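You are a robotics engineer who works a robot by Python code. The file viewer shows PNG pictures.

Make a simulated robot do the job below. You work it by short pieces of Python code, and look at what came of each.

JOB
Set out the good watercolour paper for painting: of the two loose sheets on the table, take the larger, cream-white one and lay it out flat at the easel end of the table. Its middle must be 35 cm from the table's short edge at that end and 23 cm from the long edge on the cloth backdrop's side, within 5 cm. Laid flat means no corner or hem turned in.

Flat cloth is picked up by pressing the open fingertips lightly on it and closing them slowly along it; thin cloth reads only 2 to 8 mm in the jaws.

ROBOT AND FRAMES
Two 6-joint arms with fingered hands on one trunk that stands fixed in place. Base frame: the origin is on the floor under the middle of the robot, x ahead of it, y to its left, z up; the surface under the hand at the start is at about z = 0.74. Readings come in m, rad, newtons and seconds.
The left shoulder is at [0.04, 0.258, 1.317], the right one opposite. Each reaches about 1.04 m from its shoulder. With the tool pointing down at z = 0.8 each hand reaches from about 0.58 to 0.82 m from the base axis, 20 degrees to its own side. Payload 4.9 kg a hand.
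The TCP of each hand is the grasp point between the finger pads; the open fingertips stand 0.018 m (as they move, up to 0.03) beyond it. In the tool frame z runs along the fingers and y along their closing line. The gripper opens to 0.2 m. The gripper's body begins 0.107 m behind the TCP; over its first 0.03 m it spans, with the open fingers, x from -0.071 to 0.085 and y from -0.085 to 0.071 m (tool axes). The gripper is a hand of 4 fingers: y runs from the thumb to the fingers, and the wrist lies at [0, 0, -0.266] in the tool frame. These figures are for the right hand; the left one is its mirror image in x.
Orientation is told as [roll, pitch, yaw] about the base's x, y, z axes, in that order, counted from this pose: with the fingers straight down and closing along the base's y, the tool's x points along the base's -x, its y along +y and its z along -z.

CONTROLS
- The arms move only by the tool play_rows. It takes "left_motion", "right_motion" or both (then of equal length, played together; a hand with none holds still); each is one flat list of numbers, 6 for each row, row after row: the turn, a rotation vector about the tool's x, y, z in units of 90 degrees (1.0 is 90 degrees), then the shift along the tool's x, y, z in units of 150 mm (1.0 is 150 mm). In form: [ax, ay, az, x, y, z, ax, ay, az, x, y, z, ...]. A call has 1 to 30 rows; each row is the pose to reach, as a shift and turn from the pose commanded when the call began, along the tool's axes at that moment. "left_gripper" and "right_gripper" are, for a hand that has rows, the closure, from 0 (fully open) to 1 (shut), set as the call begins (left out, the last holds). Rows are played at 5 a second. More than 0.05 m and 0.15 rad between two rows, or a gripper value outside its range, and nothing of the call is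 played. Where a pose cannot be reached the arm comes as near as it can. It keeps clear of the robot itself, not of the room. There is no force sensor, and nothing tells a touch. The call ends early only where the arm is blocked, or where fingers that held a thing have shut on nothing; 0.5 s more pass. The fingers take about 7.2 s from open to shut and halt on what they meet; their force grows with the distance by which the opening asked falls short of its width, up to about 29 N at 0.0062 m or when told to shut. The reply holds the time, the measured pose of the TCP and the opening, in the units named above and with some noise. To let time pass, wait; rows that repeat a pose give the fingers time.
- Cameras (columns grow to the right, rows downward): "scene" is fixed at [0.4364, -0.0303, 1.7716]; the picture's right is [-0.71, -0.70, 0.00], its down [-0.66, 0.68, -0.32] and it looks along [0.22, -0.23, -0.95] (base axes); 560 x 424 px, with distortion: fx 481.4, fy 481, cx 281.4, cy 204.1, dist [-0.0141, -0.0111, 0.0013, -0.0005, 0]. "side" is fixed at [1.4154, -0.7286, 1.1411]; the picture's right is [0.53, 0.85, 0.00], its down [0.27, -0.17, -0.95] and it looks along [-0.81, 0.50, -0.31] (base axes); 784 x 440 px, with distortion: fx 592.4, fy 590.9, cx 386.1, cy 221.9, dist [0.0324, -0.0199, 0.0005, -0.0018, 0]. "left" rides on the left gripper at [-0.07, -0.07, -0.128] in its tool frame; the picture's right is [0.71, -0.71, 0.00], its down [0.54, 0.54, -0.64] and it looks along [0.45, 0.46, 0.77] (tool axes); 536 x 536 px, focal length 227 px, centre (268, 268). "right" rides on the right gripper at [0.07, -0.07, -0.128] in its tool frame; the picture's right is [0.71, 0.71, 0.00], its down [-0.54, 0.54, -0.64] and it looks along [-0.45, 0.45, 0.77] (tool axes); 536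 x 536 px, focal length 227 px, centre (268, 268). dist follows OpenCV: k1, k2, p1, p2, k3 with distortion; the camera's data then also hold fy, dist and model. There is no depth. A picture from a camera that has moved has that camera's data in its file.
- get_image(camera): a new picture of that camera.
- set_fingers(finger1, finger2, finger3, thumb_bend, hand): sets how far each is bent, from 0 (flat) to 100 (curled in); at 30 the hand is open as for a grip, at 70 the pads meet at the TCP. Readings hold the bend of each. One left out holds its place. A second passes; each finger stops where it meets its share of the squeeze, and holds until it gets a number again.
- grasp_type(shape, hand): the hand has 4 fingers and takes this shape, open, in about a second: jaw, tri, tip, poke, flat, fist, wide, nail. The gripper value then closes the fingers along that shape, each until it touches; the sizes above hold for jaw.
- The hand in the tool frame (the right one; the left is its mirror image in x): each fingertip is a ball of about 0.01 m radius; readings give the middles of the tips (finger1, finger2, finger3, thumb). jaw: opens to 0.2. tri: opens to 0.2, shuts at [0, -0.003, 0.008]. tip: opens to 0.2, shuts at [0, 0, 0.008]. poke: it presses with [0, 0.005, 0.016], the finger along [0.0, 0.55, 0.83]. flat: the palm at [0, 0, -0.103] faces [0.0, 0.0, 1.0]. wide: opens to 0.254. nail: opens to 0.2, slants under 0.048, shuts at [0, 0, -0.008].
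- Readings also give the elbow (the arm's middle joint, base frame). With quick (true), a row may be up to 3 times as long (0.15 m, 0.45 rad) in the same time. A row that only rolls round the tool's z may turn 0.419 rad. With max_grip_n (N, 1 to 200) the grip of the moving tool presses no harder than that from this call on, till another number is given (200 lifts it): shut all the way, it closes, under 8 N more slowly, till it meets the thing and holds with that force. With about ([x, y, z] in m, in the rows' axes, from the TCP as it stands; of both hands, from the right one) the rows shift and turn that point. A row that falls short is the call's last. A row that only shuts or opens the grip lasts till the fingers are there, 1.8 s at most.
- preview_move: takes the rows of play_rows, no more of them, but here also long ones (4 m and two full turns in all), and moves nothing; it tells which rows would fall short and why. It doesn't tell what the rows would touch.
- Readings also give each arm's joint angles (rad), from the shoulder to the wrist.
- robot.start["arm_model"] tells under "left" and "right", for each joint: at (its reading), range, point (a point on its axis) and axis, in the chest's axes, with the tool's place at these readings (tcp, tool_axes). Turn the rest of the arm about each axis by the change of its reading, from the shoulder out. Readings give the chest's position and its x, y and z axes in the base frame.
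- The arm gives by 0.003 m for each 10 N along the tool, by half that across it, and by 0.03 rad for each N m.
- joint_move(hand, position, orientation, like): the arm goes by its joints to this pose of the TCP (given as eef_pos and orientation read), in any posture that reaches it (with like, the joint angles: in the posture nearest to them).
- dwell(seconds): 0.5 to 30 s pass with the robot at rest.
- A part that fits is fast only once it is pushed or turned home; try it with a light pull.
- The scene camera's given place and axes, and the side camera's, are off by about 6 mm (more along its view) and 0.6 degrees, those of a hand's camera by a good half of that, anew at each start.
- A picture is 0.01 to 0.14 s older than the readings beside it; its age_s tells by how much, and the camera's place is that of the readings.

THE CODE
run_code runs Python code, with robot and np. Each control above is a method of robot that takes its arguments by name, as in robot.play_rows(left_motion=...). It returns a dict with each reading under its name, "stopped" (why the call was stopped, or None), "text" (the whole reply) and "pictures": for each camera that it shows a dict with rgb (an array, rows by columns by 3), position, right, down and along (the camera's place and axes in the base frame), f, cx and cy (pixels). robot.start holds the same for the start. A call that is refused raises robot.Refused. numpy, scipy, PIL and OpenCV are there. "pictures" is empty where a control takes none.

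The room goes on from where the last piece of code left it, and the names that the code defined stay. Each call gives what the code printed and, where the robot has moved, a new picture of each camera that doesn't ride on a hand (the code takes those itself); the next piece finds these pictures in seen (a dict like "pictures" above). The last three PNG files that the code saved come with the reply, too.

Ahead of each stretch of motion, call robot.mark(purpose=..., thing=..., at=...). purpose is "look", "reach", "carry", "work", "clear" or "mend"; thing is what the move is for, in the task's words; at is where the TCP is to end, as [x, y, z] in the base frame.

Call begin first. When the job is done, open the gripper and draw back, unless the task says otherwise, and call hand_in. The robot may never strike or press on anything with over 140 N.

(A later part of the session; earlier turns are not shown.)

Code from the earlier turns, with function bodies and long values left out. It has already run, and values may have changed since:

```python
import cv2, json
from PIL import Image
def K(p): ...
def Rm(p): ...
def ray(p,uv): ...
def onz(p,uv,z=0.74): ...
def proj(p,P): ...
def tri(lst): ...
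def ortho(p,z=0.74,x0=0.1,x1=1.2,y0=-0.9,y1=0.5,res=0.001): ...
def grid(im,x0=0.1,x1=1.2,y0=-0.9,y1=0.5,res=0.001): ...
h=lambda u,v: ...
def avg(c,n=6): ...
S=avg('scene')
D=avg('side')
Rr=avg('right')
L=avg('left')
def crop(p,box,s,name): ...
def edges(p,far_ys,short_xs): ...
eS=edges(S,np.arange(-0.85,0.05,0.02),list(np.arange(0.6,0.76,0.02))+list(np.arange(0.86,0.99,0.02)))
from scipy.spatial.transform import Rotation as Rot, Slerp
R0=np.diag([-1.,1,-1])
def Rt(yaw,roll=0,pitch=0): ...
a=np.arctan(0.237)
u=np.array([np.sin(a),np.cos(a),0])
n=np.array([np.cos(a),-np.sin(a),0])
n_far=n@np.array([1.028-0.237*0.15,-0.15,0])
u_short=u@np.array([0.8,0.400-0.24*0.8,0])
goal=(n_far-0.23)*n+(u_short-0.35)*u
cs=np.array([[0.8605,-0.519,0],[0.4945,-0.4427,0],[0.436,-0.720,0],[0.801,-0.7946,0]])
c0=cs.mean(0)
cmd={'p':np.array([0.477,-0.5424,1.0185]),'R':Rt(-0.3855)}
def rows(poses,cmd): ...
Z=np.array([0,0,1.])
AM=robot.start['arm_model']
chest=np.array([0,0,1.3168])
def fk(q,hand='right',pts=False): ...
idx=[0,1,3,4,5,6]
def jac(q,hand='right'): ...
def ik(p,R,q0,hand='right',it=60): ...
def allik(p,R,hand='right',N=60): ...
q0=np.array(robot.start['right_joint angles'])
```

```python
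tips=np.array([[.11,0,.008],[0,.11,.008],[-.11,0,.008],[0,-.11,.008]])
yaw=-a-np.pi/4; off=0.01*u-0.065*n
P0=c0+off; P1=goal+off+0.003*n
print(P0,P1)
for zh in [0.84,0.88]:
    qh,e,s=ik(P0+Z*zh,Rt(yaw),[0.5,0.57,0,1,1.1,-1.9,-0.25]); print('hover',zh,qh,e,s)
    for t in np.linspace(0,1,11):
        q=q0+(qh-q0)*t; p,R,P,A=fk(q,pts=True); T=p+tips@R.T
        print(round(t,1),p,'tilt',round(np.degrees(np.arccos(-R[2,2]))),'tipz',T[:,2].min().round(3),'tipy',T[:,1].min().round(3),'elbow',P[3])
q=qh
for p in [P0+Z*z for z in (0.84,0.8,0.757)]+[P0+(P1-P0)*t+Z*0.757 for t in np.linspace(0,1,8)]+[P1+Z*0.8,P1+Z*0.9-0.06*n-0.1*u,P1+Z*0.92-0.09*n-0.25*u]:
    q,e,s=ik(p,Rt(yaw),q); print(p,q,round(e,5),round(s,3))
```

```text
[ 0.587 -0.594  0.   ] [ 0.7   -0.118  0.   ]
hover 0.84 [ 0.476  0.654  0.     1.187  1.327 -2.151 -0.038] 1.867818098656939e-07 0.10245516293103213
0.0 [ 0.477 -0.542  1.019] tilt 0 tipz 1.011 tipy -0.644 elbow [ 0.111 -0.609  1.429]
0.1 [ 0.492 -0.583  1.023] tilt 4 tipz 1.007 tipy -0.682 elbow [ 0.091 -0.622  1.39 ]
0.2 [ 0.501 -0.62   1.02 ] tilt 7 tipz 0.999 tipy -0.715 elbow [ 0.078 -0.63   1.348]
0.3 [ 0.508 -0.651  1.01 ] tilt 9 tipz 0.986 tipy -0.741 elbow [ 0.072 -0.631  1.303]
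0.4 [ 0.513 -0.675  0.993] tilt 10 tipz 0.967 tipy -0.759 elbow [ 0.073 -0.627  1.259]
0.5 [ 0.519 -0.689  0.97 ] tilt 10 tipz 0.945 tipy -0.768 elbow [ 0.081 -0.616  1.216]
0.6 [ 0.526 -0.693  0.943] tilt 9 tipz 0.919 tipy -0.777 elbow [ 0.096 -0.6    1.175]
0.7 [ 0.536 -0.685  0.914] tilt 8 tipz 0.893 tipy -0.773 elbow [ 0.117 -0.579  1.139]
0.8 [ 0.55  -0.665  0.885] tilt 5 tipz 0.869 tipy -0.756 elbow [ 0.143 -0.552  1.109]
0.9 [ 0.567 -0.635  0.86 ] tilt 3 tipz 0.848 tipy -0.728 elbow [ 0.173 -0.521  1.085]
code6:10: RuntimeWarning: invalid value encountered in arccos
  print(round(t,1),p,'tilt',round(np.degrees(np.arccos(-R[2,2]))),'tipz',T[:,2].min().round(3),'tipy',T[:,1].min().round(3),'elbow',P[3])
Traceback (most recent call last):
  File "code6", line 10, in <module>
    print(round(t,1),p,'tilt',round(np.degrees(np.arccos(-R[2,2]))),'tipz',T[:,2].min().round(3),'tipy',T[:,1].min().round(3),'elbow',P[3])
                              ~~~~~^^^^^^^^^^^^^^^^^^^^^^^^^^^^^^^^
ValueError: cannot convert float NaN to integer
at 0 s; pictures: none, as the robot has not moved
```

```python
qh,e,s=ik(P0+Z*0.83,Rt(yaw),[0.5,0.57,0,1,1.1,-1.9,-0.25]); print(qh)
for t in np.linspace(0,1,11):
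    q=q0+(qh-q0)*t; p,R,P,A=fk(q,pts=True); T=p+tips@R.T
    print(round(t,1),p,'tipz',T[:,2].min().round(3),'tip',T[np.argmin(T[:,1])],'elbow',P[3])
q=qh
for p in [P0+Z*z for z in (0.83,0.8,0.757)]+[P0+(P1-P0)*t+Z*0.757 for t in np.linspace(0,1,8)]+[P1+Z*0.8,P1+Z*0.9-0.06*n-0.1*u,P1+Z*0.92-0.09*n-0.25*u]:
    q,e,s=ik(p,Rt(yaw),q); print(p,q,round(e,5),round(s,3))
```

```text
[ 0.473  0.646  0.     1.17   1.302 -2.121 -0.063]
0.0 [ 0.477 -0.542  1.019] tipz 1.011 tip [ 0.436 -0.644  1.011] elbow [ 0.111 -0.609  1.429]
0.1 [ 0.492 -0.584  1.022] tipz 1.007 tip [ 0.444 -0.683  1.013] elbow [ 0.091 -0.622  1.39 ]
0.2 [ 0.503 -0.622  1.019] tipz 0.998 tip [ 0.447 -0.716  1.009] elbow [ 0.078 -0.63   1.347]
0.3 [ 0.509 -0.654  1.009] tipz 0.984 tip [ 0.446 -0.743  0.996] elbow [ 0.072 -0.631  1.302]
0.4 [ 0.514 -0.678  0.991] tipz 0.965 tip [ 0.444 -0.762  0.977] elbow [ 0.073 -0.627  1.258]
0.5 [ 0.52  -0.693  0.967] tipz 0.941 tip [ 0.596 -0.772  0.977] elbow [ 0.081 -0.616  1.214]
0.6 [ 0.527 -0.696  0.939] tipz 0.914 tip [ 0.598 -0.78   0.947] elbow [ 0.096 -0.6    1.174]
0.7 [ 0.537 -0.688  0.908] tipz 0.887 tip [ 0.602 -0.776  0.913] elbow [ 0.117 -0.578  1.137]
0.8 [ 0.55  -0.668  0.878] tipz 0.861 tip [ 0.612 -0.759  0.879] elbow [ 0.143 -0.551  1.107]
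0.9 [ 0.567 -0.636  0.851] tipz 0.839 tip [ 0.626 -0.729  0.847] elbow [ 0.173 -0.519  1.083]
1.0 [ 0.587 -0.594  0.83 ] tipz 0.822 tip [ 0.645 -0.688  0.822] elbow [ 0.205 -0.483  1.066]
[ 0.587 -0.594  0.83 ] [ 0.473  0.646  0.     1.17   1.302 -2.121 -0.063] 0.0 0.102
[ 0.587 -0.594  0.8  ] [ 0.468  0.62   0.     1.113  1.226 -2.031 -0.135] 0.0 0.098
[ 0.587 -0.594  0.757] [ 0.474  0.582  0.     1.012  1.122 -1.9   -0.238] 0.0 0.091
[ 0.587 -0.594  0.757] [ 0.474  0.582  0.     1.012  1.122 -1.9   -0.238] 0.0 0.091
[ 0.603 -0.526  0.757] [ 0.458  0.482  0.     1.112  1.078 -1.975 -0.111] 0.0 0.104
[ 0.619 -0.458  0.757] [ 0.466  0.365  0.     1.166  1.006 -2.033 -0.014] 0.0 0.112
[ 0.635 -0.39   0.757] [ 0.488  0.24   0.     1.181  0.912 -2.068  0.055] 0.0 0.115
[ 0.652 -0.322  0.757] [ 0.522  0.114  0.     1.156  0.8   -2.071  0.102] 0.0 0.115
[ 0.668 -0.254  0.757] [ 0.569 -0.007  0.     1.091  0.677 -2.04   0.134] 0.0 0.111
[ 0.684 -0.186  0.757] [ 0.634 -0.116  0.     0.978  0.555 -1.974  0.161] 0.0 0.099
[ 0.7   -0.118  0.757] [ 0.732 -0.21   0.     0.797  0.439 -1.868  0.188] 0.0 0.077
[ 0.7   -0.118  0.8  ] [ 0.722 -0.221  0.     0.92   0.512 -2.03   0.259] 0.0 0.091
[ 0.619 -0.201  0.9  ] [ 0.515 -0.136  0.     1.535  1.123 -2.819  0.709] 1e-05 0.047
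[ 0.555 -0.34   0.92 ] [ 1.556  0.217  0.     0.275  2.862 -2.862  3.002] 0.81327 0.031
at 0 s; pictures: none, as the robot has not moved
```

```python
def show(r):
    print({k:r[k] for k in ['stopped','time_s','right_eef_pos','right_orientation','right_bend','right_fingertips','right_joint angles']})
robot.mark(purpose='reach',thing='larger cream-white watercolour sheet',at=[float(x) for x in P0+Z*0.757])
r=robot.joint_move(hand='right',position=[float(x) for x in P0+Z*0.82],orientation=[0,0,float(yaw)],like=[float(x) for x in qh])
show(r); print(r['text'][:300])
cmd={'p':P0+Z*0.82,'R':Rt(yaw)}
R1=avg('right'); Image.fromarray(R1['rgb']).resize((1072,1072),Image.LANCZOS).save('r1.png')
```

```text
{'stopped': None, 'time_s': 4.7, 'right_eef_pos': [0.5875, -0.5942, 0.8201], 'right_orientation': [0.002, -0.002, -1.015], 'right_bend': [30.0, 30.0, 30.0, 30.0], 'right_fingertips': [[0.1089, -0.0001, 0.0086], [0.0, 0.1087, 0.0079], [-0.1088, 0.0, 0.0078], [-0.0003, -0.1107, 0.0078]], 'right_joint angles': [0.466, 0.639, 0.0, 1.155, 1.278, -2.087, -0.089]}
time_s: 4.7
left_eef_pos: [0.7364, 0.2576, 0.8933]
left_orientation: [0.0, 0.0, -0.001]
left_finger_gap: 0.2
left_shape: jaw
left_bend: [30.0, 30.0, 30.0, 30.0]
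left_fingertips: [[-0.1098, -0.0001, 0.0081], [-0.0003, 0.1103, 0.0076], [0.1094, 0.0, 0.0078], [-0.0003, -0.1102, 0.0076]]
left_joint angl
at 5 s; pictures: scene, side, r1.png
```

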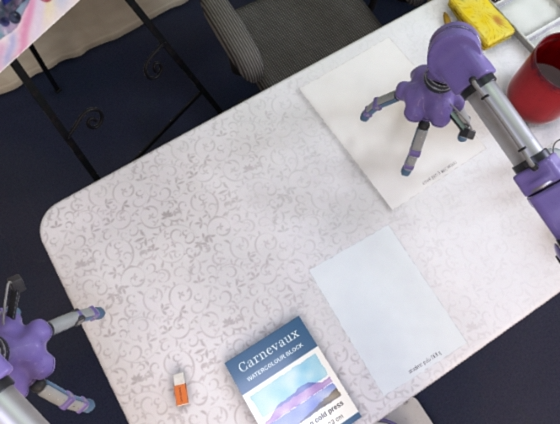

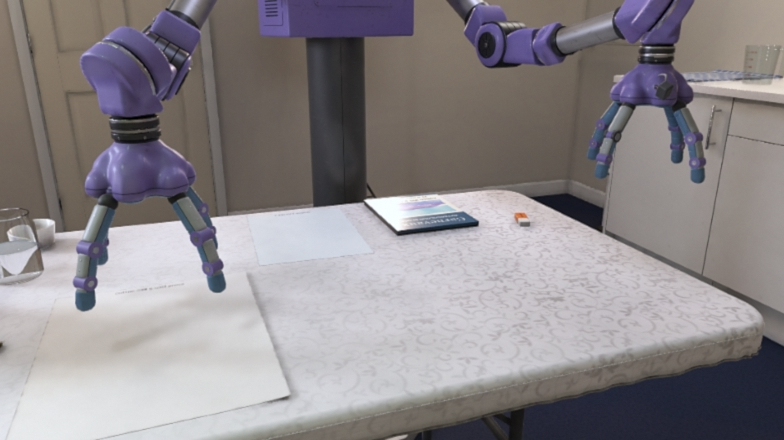

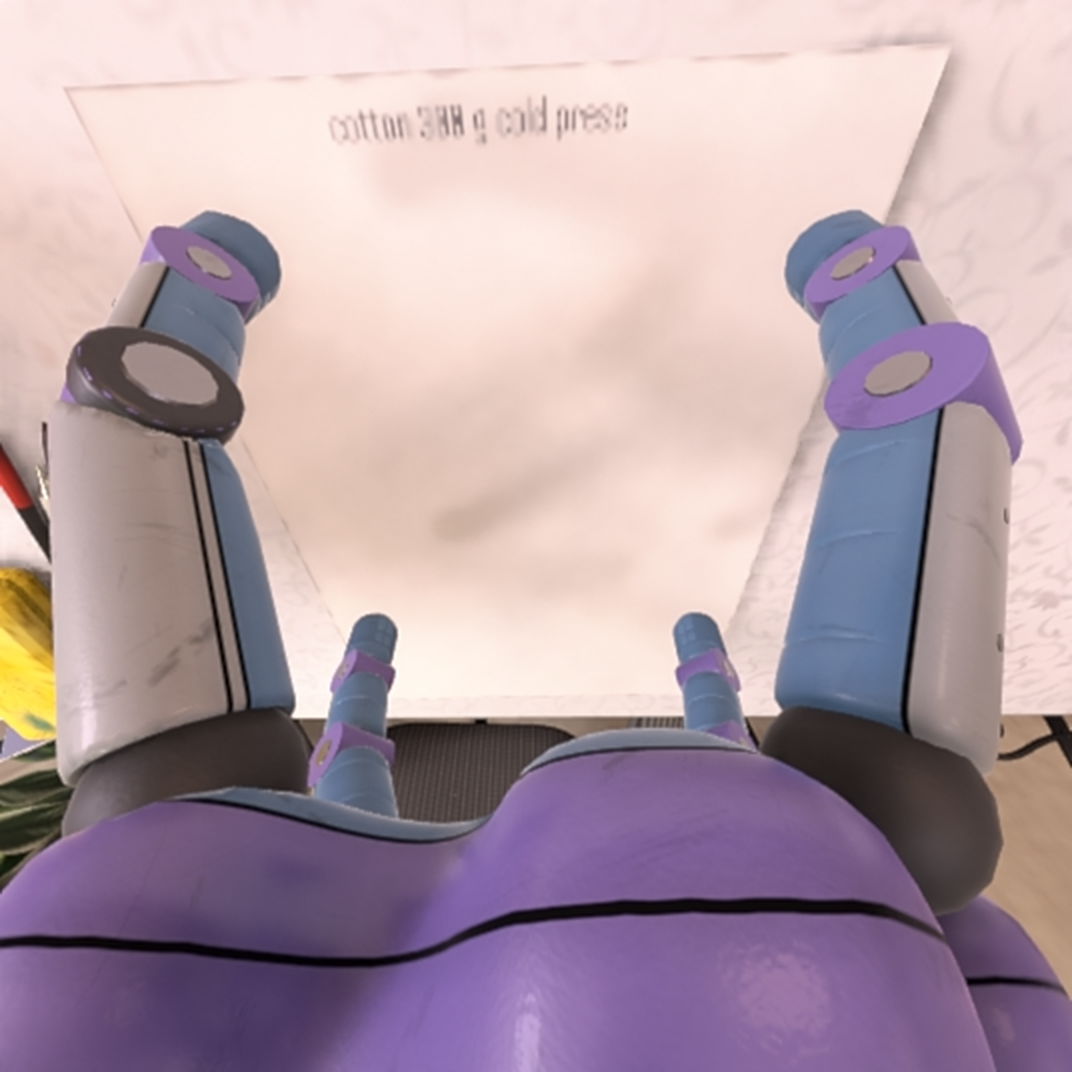

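```python
print('C',tri([(Rr,h(321,148)),(R1,h(65,88))]), tri([(Rr,h(321,148)),(R1,h(65,88)),(D,h(111,598))]))
print('B',tri([(Rr,h(632,380)),(R1,h(950,45))]), tri([(Rr,h(632,380)),(R1,h(950,45)),(D,h(492,543))]))
print('txt',tri([(Rr,h(424,246)),(R1,h(330,129))]),tri([(Rr,h(536,325)),(R1,h(628,114))]))
for z in (0.735,0.74,0.745): print(z,np.linalg.norm(onz(R1,h(65,88),z)-onz(R1,h(950,45),z+0.005)),np.linalg.norm(onz(Rr,h(321,148),z)-onz(Rr,h(632,380),z+0.005)))
D1=avg('side')
T=np.array(r['right_eef_pos'])+np.array(r['right_fingertips'])@Rt(-1.015).T
print(proj(D1,T),proj(D1,T-Z*0.01)); print(proj(R1,T)*2)
crop(D1,(50,220,260,340),6,'c1.png')
```

```text
C (array([ 0.439, -0.718,  0.739]), [array([ 0.1, -0. ]), array([-0. ,  0.1])]) (array([ 0.439, -0.719,  0.739]), [array([-1.2, -0.9]), array([-2.6,  0.2]), array([2.1, 0.5])])
B (array([ 0.494, -0.442,  0.745]), [array([0. , 0.1]), array([-0.2, -0.2])]) (array([ 0.494, -0.441,  0.743]), [array([0.2, 0. ]), array([-0.9,  0.5]), array([-0.1, -0.1])])
txt (array([ 0.468, -0.639,  0.736]), [array([ 0.3, -0. ]), array([-0.4,  0.5])]) (array([ 0.487, -0.538,  0.736]), [array([0.1, 0.1]), array([-0.4,  0. ])])
0.735 0.286765762671986 0.28383628777805187
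0.74 0.27994006741111294 0.2803579772383253
0.745 0.2731144258847245 0.2768796809551834
[[212.629 246.418]
 [218.853 284.537]
 [ 90.665 301.023]
 [103.084 257.576]] [[213.209 252.357]
 [219.5   291.365]
 [ 91.891 308.242]
 [104.085 263.811]]
[[828.393 268.167]
 [695.369 636.694]
 [374.019 637.109]
 [230.469 264.103]]
at 5 s; pictures: c1.png
```

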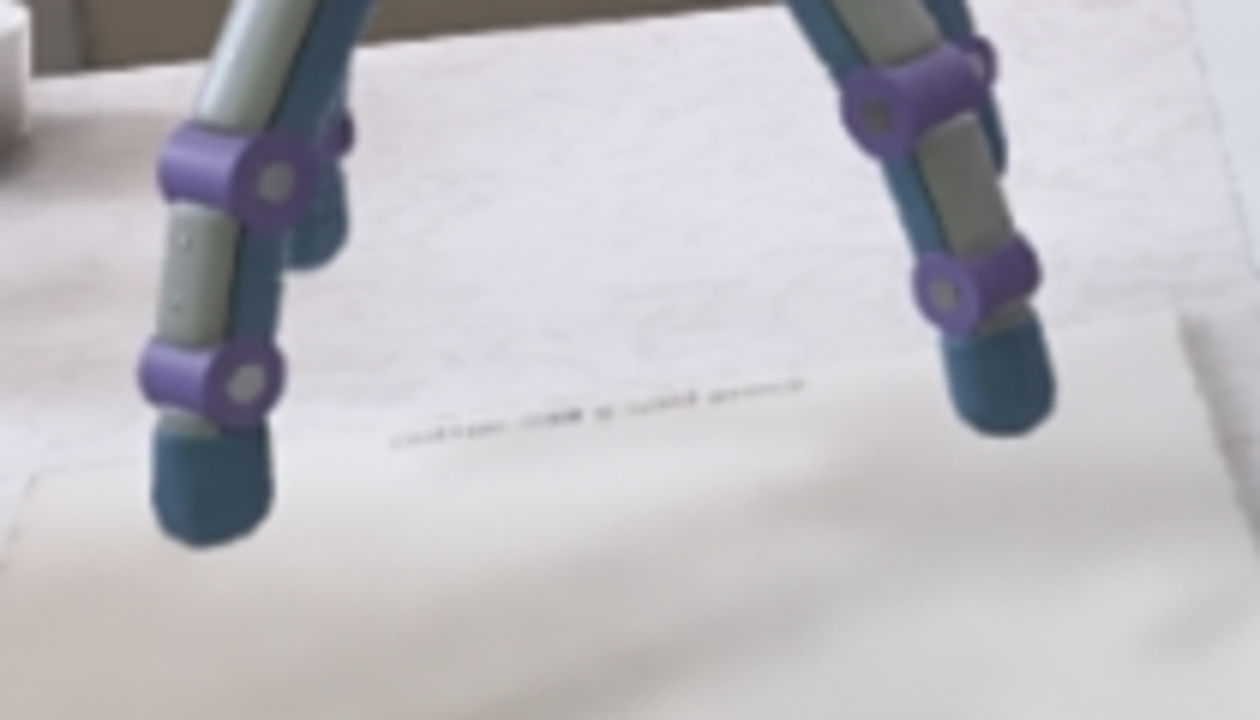

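```python
def play(poses,**k):
    r=robot.play_rows(right_motion=rows(poses,cmd),**k)
    if r['stopped'] is None: cmd['p'],cmd['R']=poses[-1]
    return r
def line(p1,N,ease='both'):
    t=np.arange(1,N+1)/N
    s={'both':t*t*(3-2*t),'out':1-(1-t)**2,'none':t}[ease]
    return [(cmd['p']+(p1-cmd['p'])*x,cmd['R']) for x in s]
def meas(N=6):
    rs=[robot.get_image(camera='right') for _ in range(N)]
    if 'right_eef_pos' not in rs[0]: return rs[0].keys()
    return {k:np.mean([x[k] for x in rs],0).round(4).tolist() for k in ['right_eef_pos','right_orientation','right_fingertips']}
print(meas())
r=play(line(P0+Z*0.757,8,'out')); show(r); print(cmd['p'],meas())
R2=avg('right'); Image.fromarray(R2['rgb']).resize((1072,1072),Image.LANCZOS).save('r1.png')
crop(avg('side'),(40,260,280,380),6,'c1.png')
```

```text
dict_keys(['stopped', 'text', 'taken', 'pictures'])
{'stopped': None, 'time_s': 6.5, 'right_eef_pos': [0.5885, -0.5937, 0.759], 'right_orientation': [0.002, -0.002, -1.015], 'right_bend': [30.0, 30.0, 30.0, 30.0], 'right_fingertips': [[0.1103, 0.0003, 0.009], [0.0, 0.1087, 0.0079], [-0.1088, 0.0, 0.0078], [-0.0003, -0.1107, 0.0078]], 'right_joint angles': [0.473, 0.583, 0.0, 1.016, 1.124, -1.901, -0.239]}
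[ 0.587 -0.594  0.757] dict_keys(['stopped', 'text', 'taken', 'pictures'])
at 7 s; pictures: scene, side, r1.png, c1.png
```

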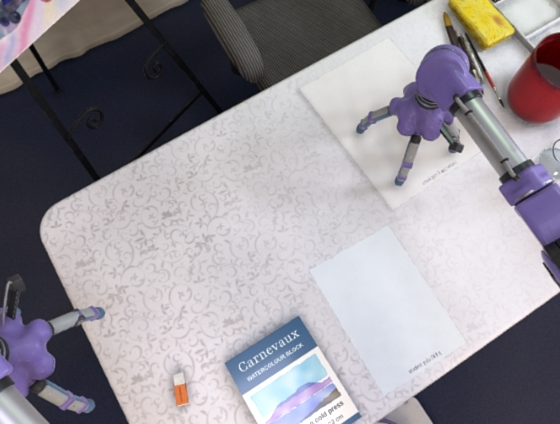

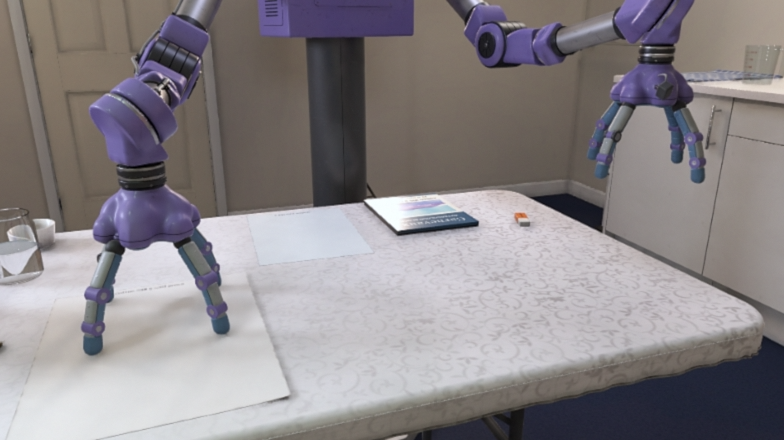

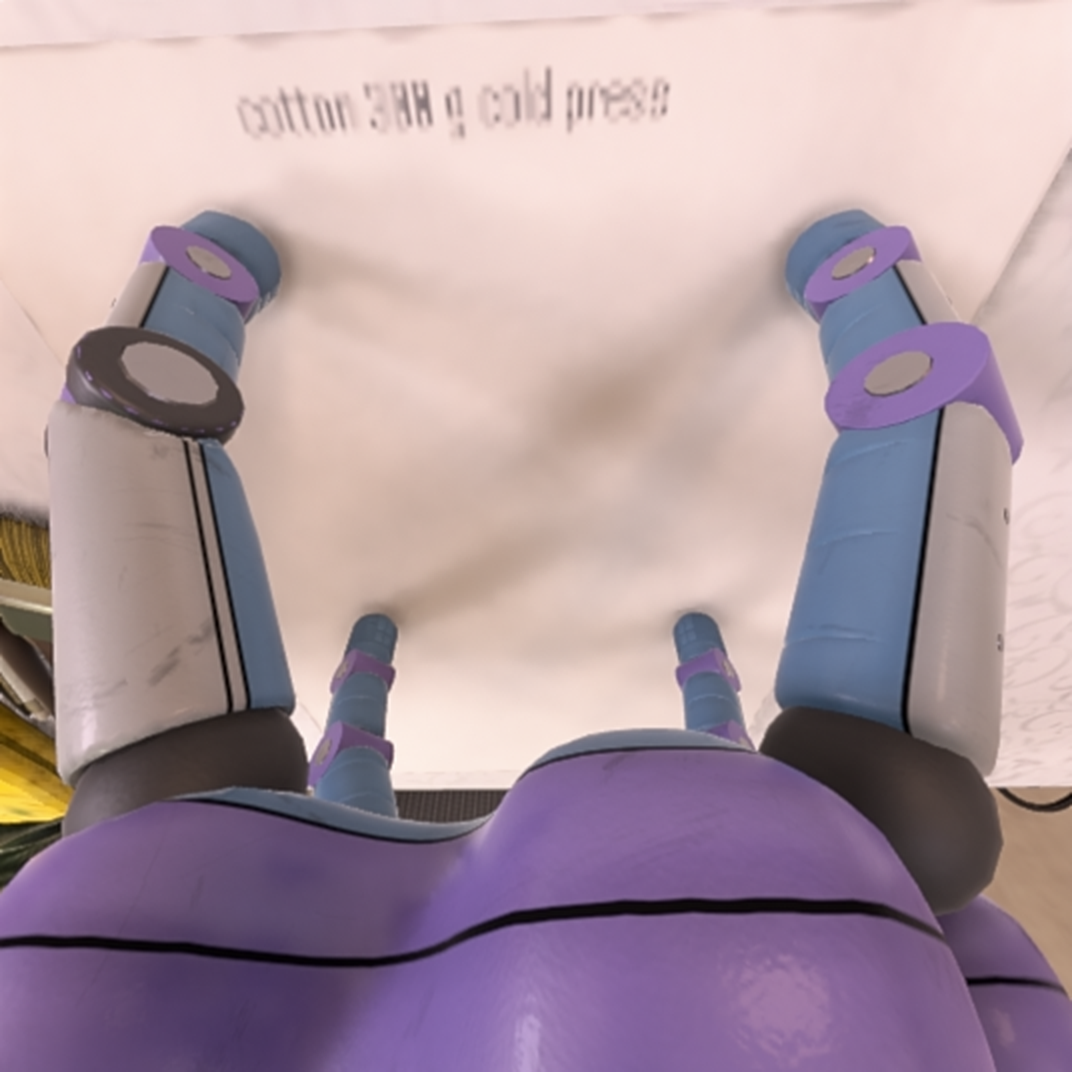

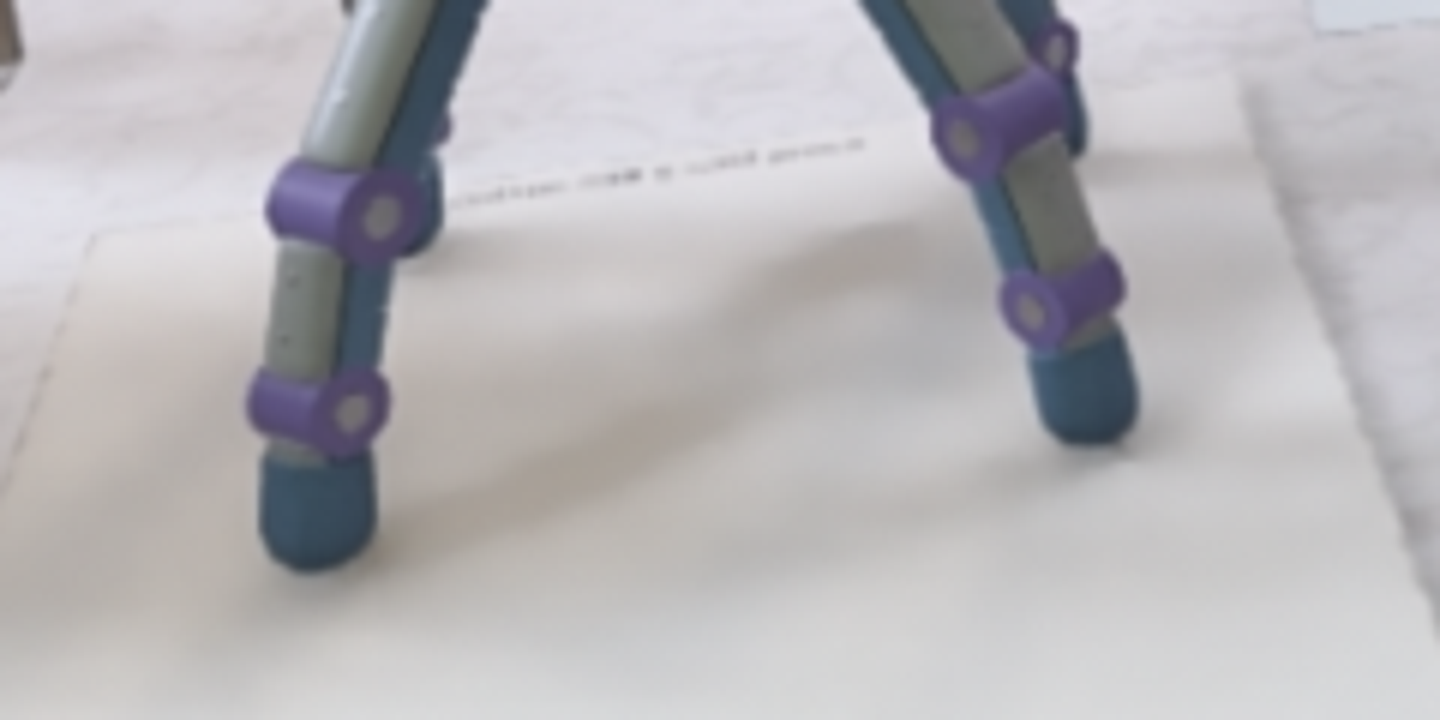

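```python
zs=0.756
robot.mark(purpose='carry',thing='larger cream-white watercolour sheet',at=[float(x) for x in P1+Z*zs])
dirn=(P1-P0)/np.linalg.norm(P1-P0)
ps=line(P0+dirn*0.08+Z*zs,10)
ps=[(np.r_[p[:2],zs],R) for p,R in ps]
r=play(ps); show(r); print(cmd['p'])
R3=avg('right'); Image.fromarray(R3['rgb']).resize((1072,1072),Image.LANCZOS).save('r1.png')
```

```text
{'stopped': None, 'time_s': 8.9, 'right_eef_pos': [0.6068, -0.5178, 0.7578], 'right_orientation': [0.003, -0.004, -1.012], 'right_bend': [30.0, 30.0, 30.0, 30.0], 'right_fingertips': [[0.1099, 0.0004, 0.0076], [0.0004, 0.1104, 0.0075], [-0.1096, 0.0002, 0.0075], [-0.0003, -0.1107, 0.0078]], 'right_joint angles': [0.457, 0.468, 0.0, 1.124, 1.068, -1.981, -0.101]}
[ 0.606 -0.517  0.756]
at 9 s; pictures: scene, side, r1.png
```

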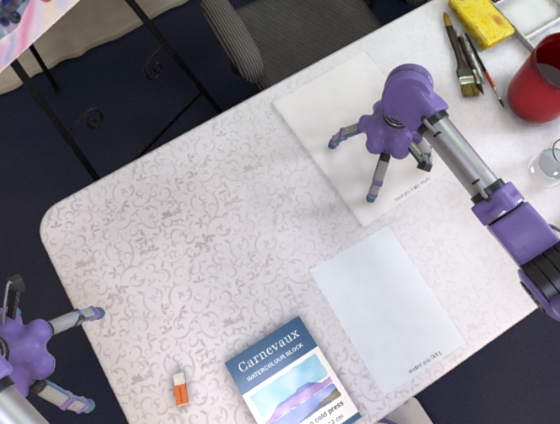

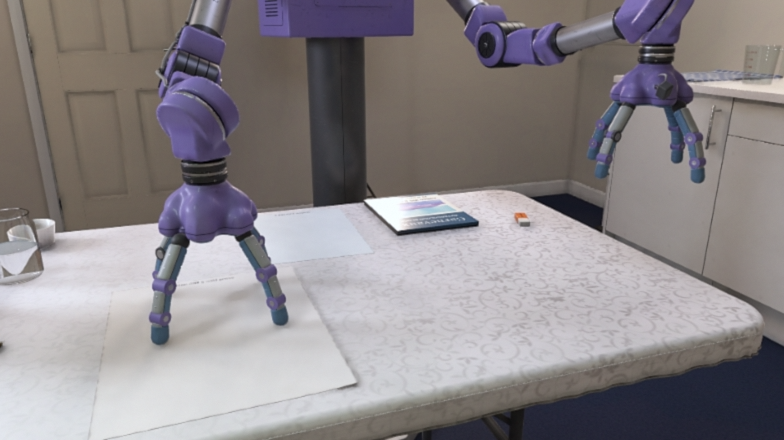

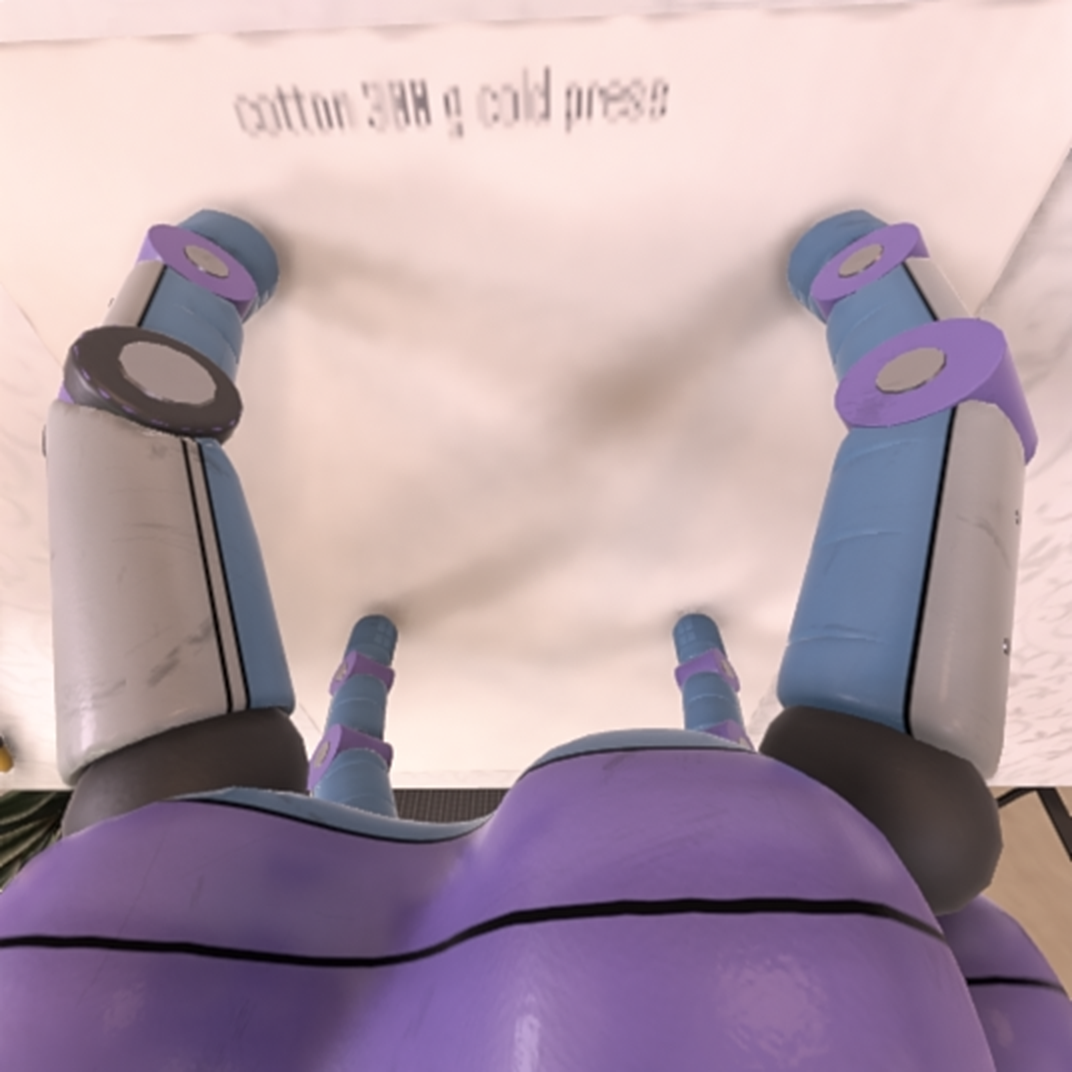

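```python
v=np.minimum(1,np.minimum(np.arange(1,31),np.arange(30,0,-1))/5.); s=np.cumsum(v)/v.sum()
pe=P1+Z*zs
r=play([(cmd['p']+(pe-cmd['p'])*x,cmd['R']) for x in s]); show(r); print(cmd['p'])
R4=avg('right'); Image.fromarray(R4['rgb']).resize((1072,1072),Image.LANCZOS).save('r1.png')
S4=avg('scene');D4=avg('side')
def mk(p,name):
    im=grid(ortho(p)); px=lambda q:(int((0.5-q[1])*1000),int((1.2-q[0])*1000))
    cv2.circle(im,px(goal),50,(255,0,0),1)
    for i in (-1,1):
        for j in (-1,1): cv2.circle(im,px(goal+i*0.14*u+j*0.1875*n),3,(255,0,0),1)
    Image.fromarray(im).save(name)
mk(S4,'o1.png');mk(D4,'o2.png')
```

```text
{'stopped': None, 'time_s': 15.3, 'right_eef_pos': [0.6998, -0.117, 0.758], 'right_orientation': [0.003, -0.003, -1.012], 'right_bend': [30.0, 30.0, 30.0, 30.0], 'right_fingertips': [[0.1095, 0.0003, 0.0077], [0.0004, 0.1104, 0.0075], [-0.109, 0.0002, 0.0078], [-0.0003, -0.1107, 0.0078]], 'right_joint angles': [0.73, -0.209, 0.0, 0.803, 0.438, -1.868, 0.183]}
[ 0.7   -0.118  0.756]
at 15 s; pictures: scene, side, r1.png, o1.png, o2.png
```

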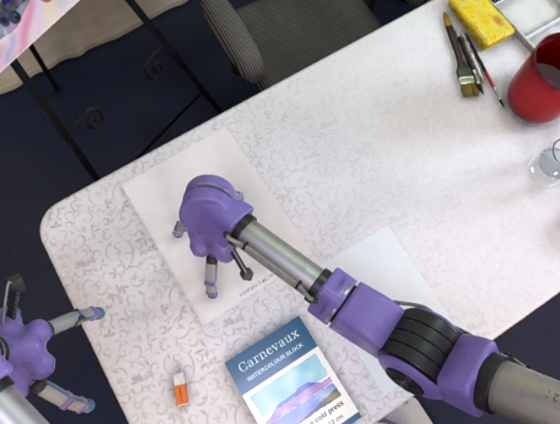

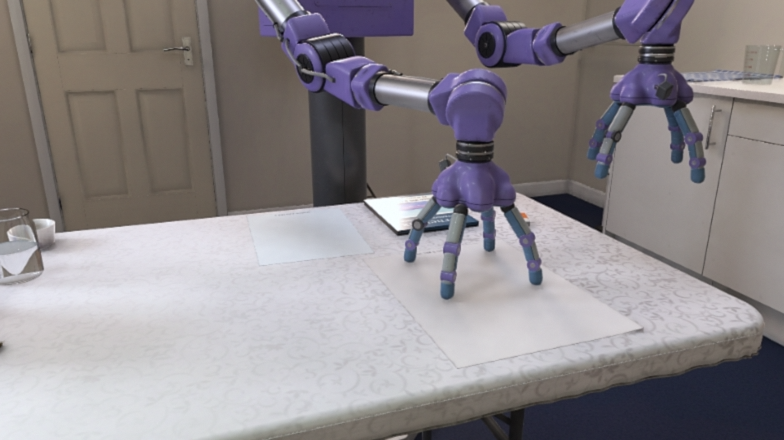

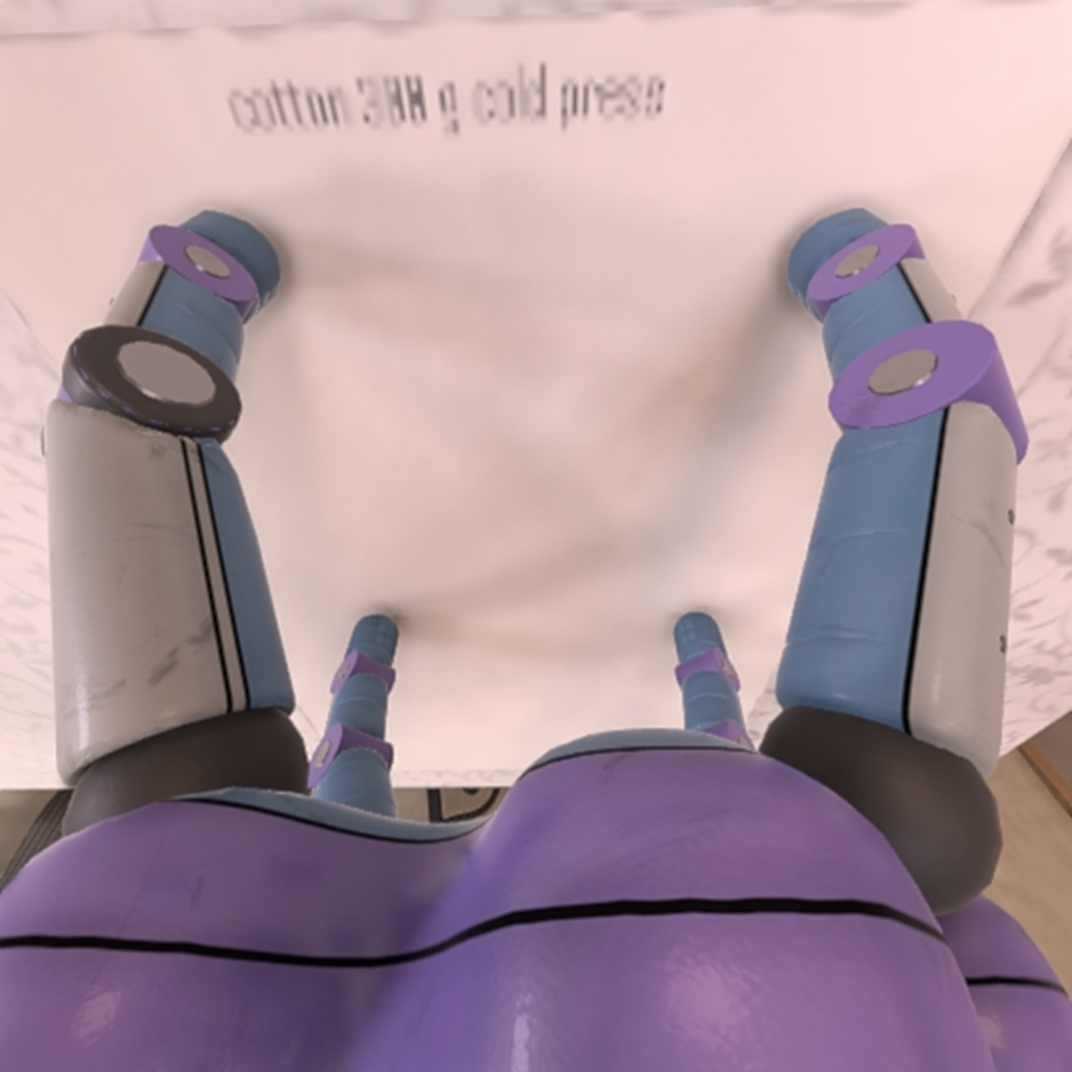

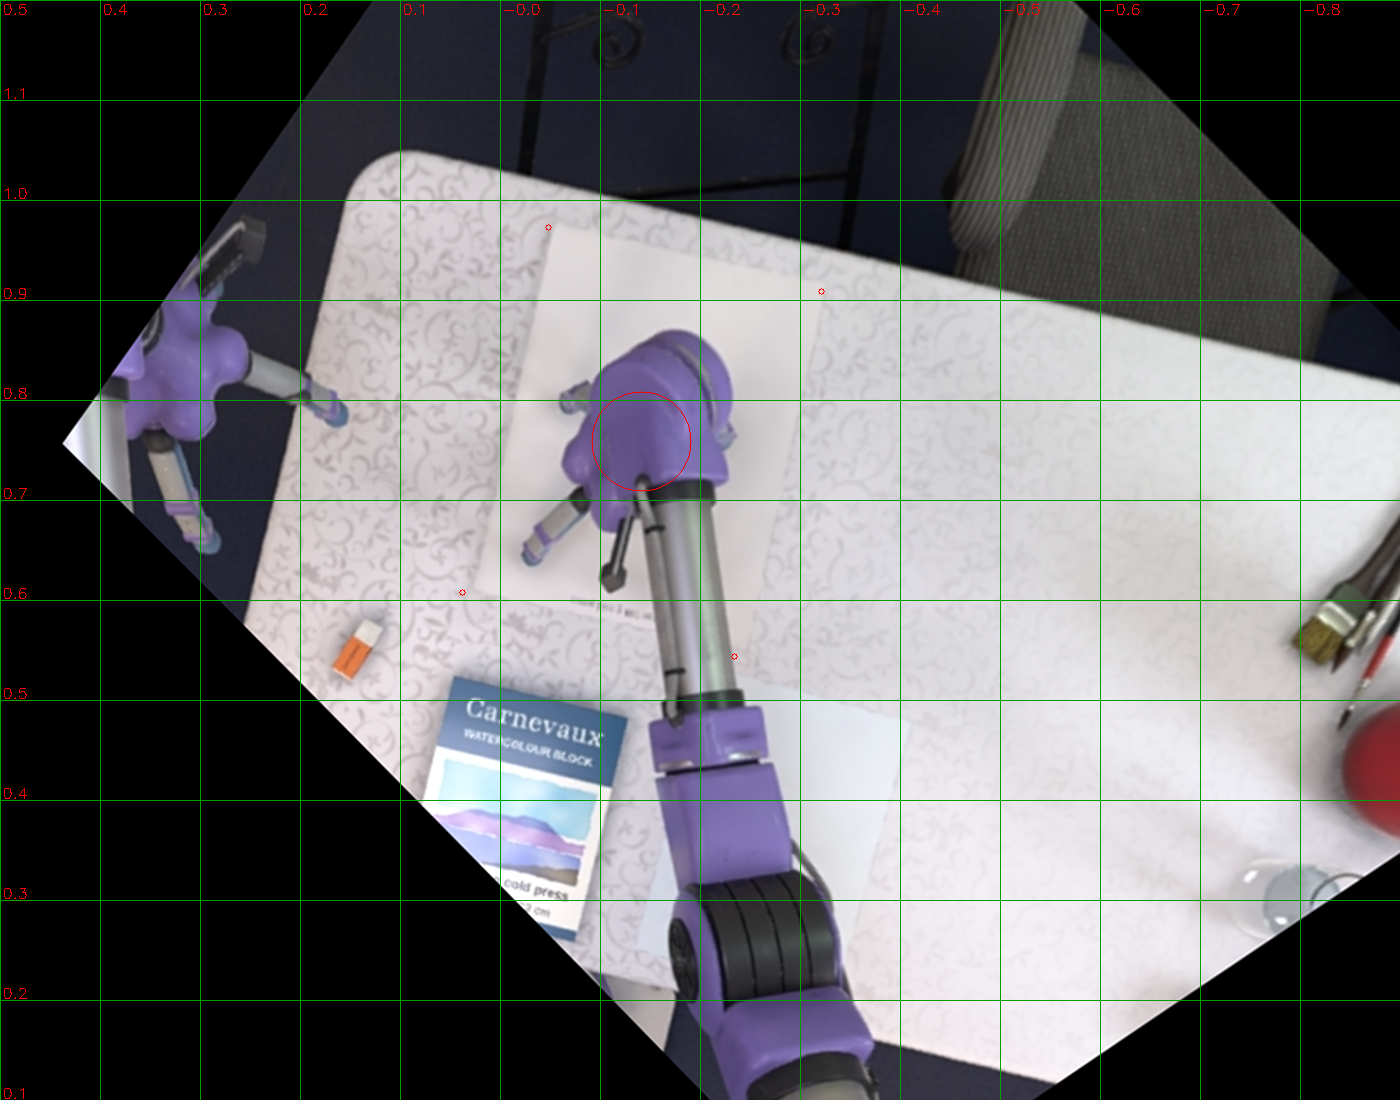

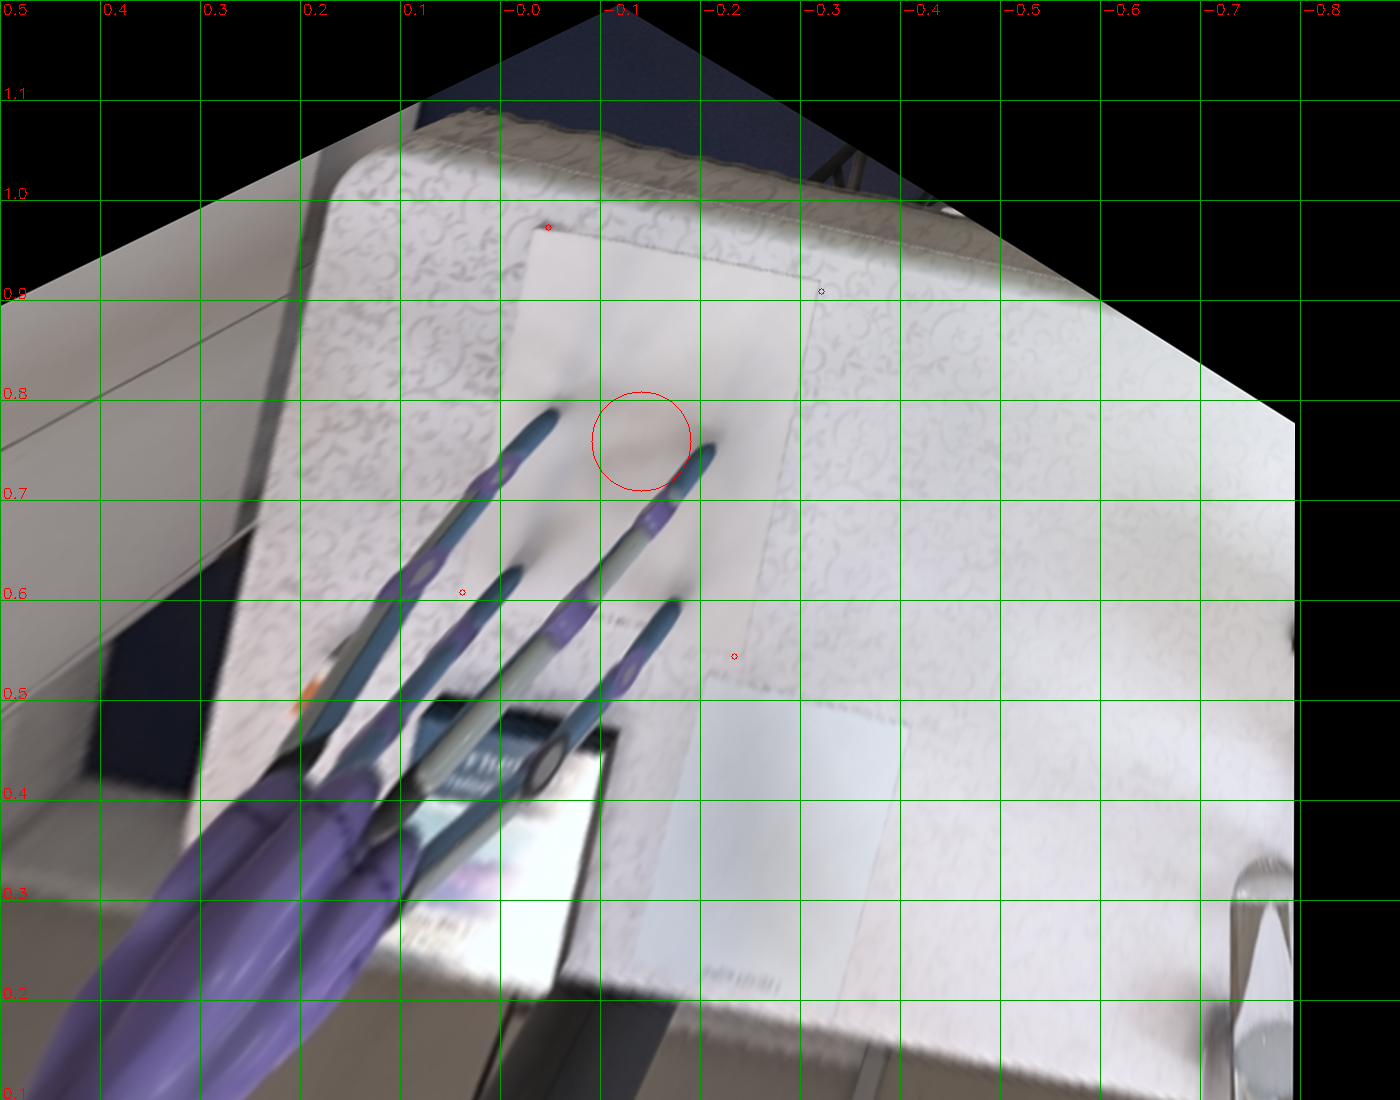

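```python
pa=cmd['p'].copy(); pd=np.array([0.65,-0.45,0.89])
pb=pa+Z*0.11; pc=np.array([0.70,-0.16,0.89])
t=np.arange(1,17)/16; s=t*t*(3-2*t)
ps=[((1-x)**3*pa+3*(1-x)**2*x*pb+3*(1-x)*x*x*pc+x**3*pd,cmd['R']) for x in s]
q=np.array(r['right_joint angles']); ok=True; prev=pa
for p,R in ps:
    q,e,sv=ik(p,R,q); st=np.linalg.norm(p-prev); prev=p; print(p,round(st,3),q,round(sv,3)); ok&=(e<1e-4 and sv>0.04 and st<0.05)
print(ok)
if ok:
    robot.mark(purpose='clear',thing='larger cream-white watercolour sheet',at=[float(x) for x in pd])
    r=play(ps); show(r)
    S5=avg('scene');D5=avg('side'); mk(S5,'o1.png'); crop(D5,(340,210,680,390),4,'c1.png'); crop(S5,(100,110,340,340),4,'c2.png')
```

```text
[ 0.7   -0.118  0.76 ] 0.004 [ 0.73  -0.21   0.     0.806  0.444 -1.879  0.192] 0.078
[ 0.7   -0.118  0.77 ] 0.01 [ 0.726 -0.213  0.     0.838  0.461 -1.918  0.208] 0.082
[ 0.7   -0.119  0.784] 0.015 [ 0.722 -0.215  0.     0.882  0.487 -1.974  0.232] 0.087
[ 0.7   -0.122  0.802] 0.017 [ 0.719 -0.216  0.     0.931  0.521 -2.04   0.26 ] 0.092
[ 0.699 -0.127  0.819] 0.019 [ 0.716 -0.212  0.     0.981  0.563 -2.111  0.29 ] 0.098
[ 0.698 -0.137  0.837] 0.02 [ 0.713 -0.202  0.     1.032  0.613 -2.185  0.319] 0.103
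[ 0.697 -0.153  0.852] 0.022 [ 0.708 -0.181  0.     1.085  0.673 -2.259  0.347] 0.107
[ 0.694 -0.175  0.864] 0.026 [ 0.699 -0.146  0.     1.138  0.746 -2.331  0.373] 0.107
[ 0.69  -0.205  0.874] 0.032 [ 0.687 -0.096  0.     1.19   0.832 -2.4    0.395] 0.102
[ 0.684 -0.243  0.881] 0.038 [ 0.672 -0.029  0.     1.237  0.93  -2.46   0.412] 0.096
[ 0.677 -0.286  0.885] 0.044 [ 0.657  0.053  0.     1.273  1.032 -2.503  0.418] 0.092
[ 0.67  -0.331  0.888] 0.046 [ 0.643  0.143  0.     1.294  1.124 -2.522  0.407] 0.09
[ 0.663 -0.376  0.889] 0.045 [ 0.631  0.232  0.     1.298  1.196 -2.515  0.377] 0.091
[ 0.656 -0.414  0.89 ] 0.039 [ 0.624  0.307  0.     1.29   1.243 -2.492  0.336] 0.093
[ 0.652 -0.44   0.89 ] 0.027 [ 0.62   0.358  0.     1.278  1.268 -2.468  0.3  ] 0.096
[ 0.65 -0.45  0.89] 0.01 [ 0.619  0.377  0.     1.272  1.276 -2.458  0.285] 0.097
True
{'stopped': None, 'time_s': 18.9, 'right_eef_pos': [0.6504, -0.45, 0.89], 'right_orientation': [0.004, 0.0, -1.012], 'right_bend': [30.0, 30.0, 30.0, 30.0], 'right_fingertips': [[0.1084, 0.0, 0.0082], [0.0004, 0.1104, 0.0075], [-0.109, 0.0002, 0.0078], [-0.0001, -0.109, 0.0076]], 'right_joint angles': [0.616, 0.379, 0.0, 1.272, 1.276, -2.452, 0.278]}
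at 19 s; pictures: scene, side, o1.png, c1.png, c2.png
```

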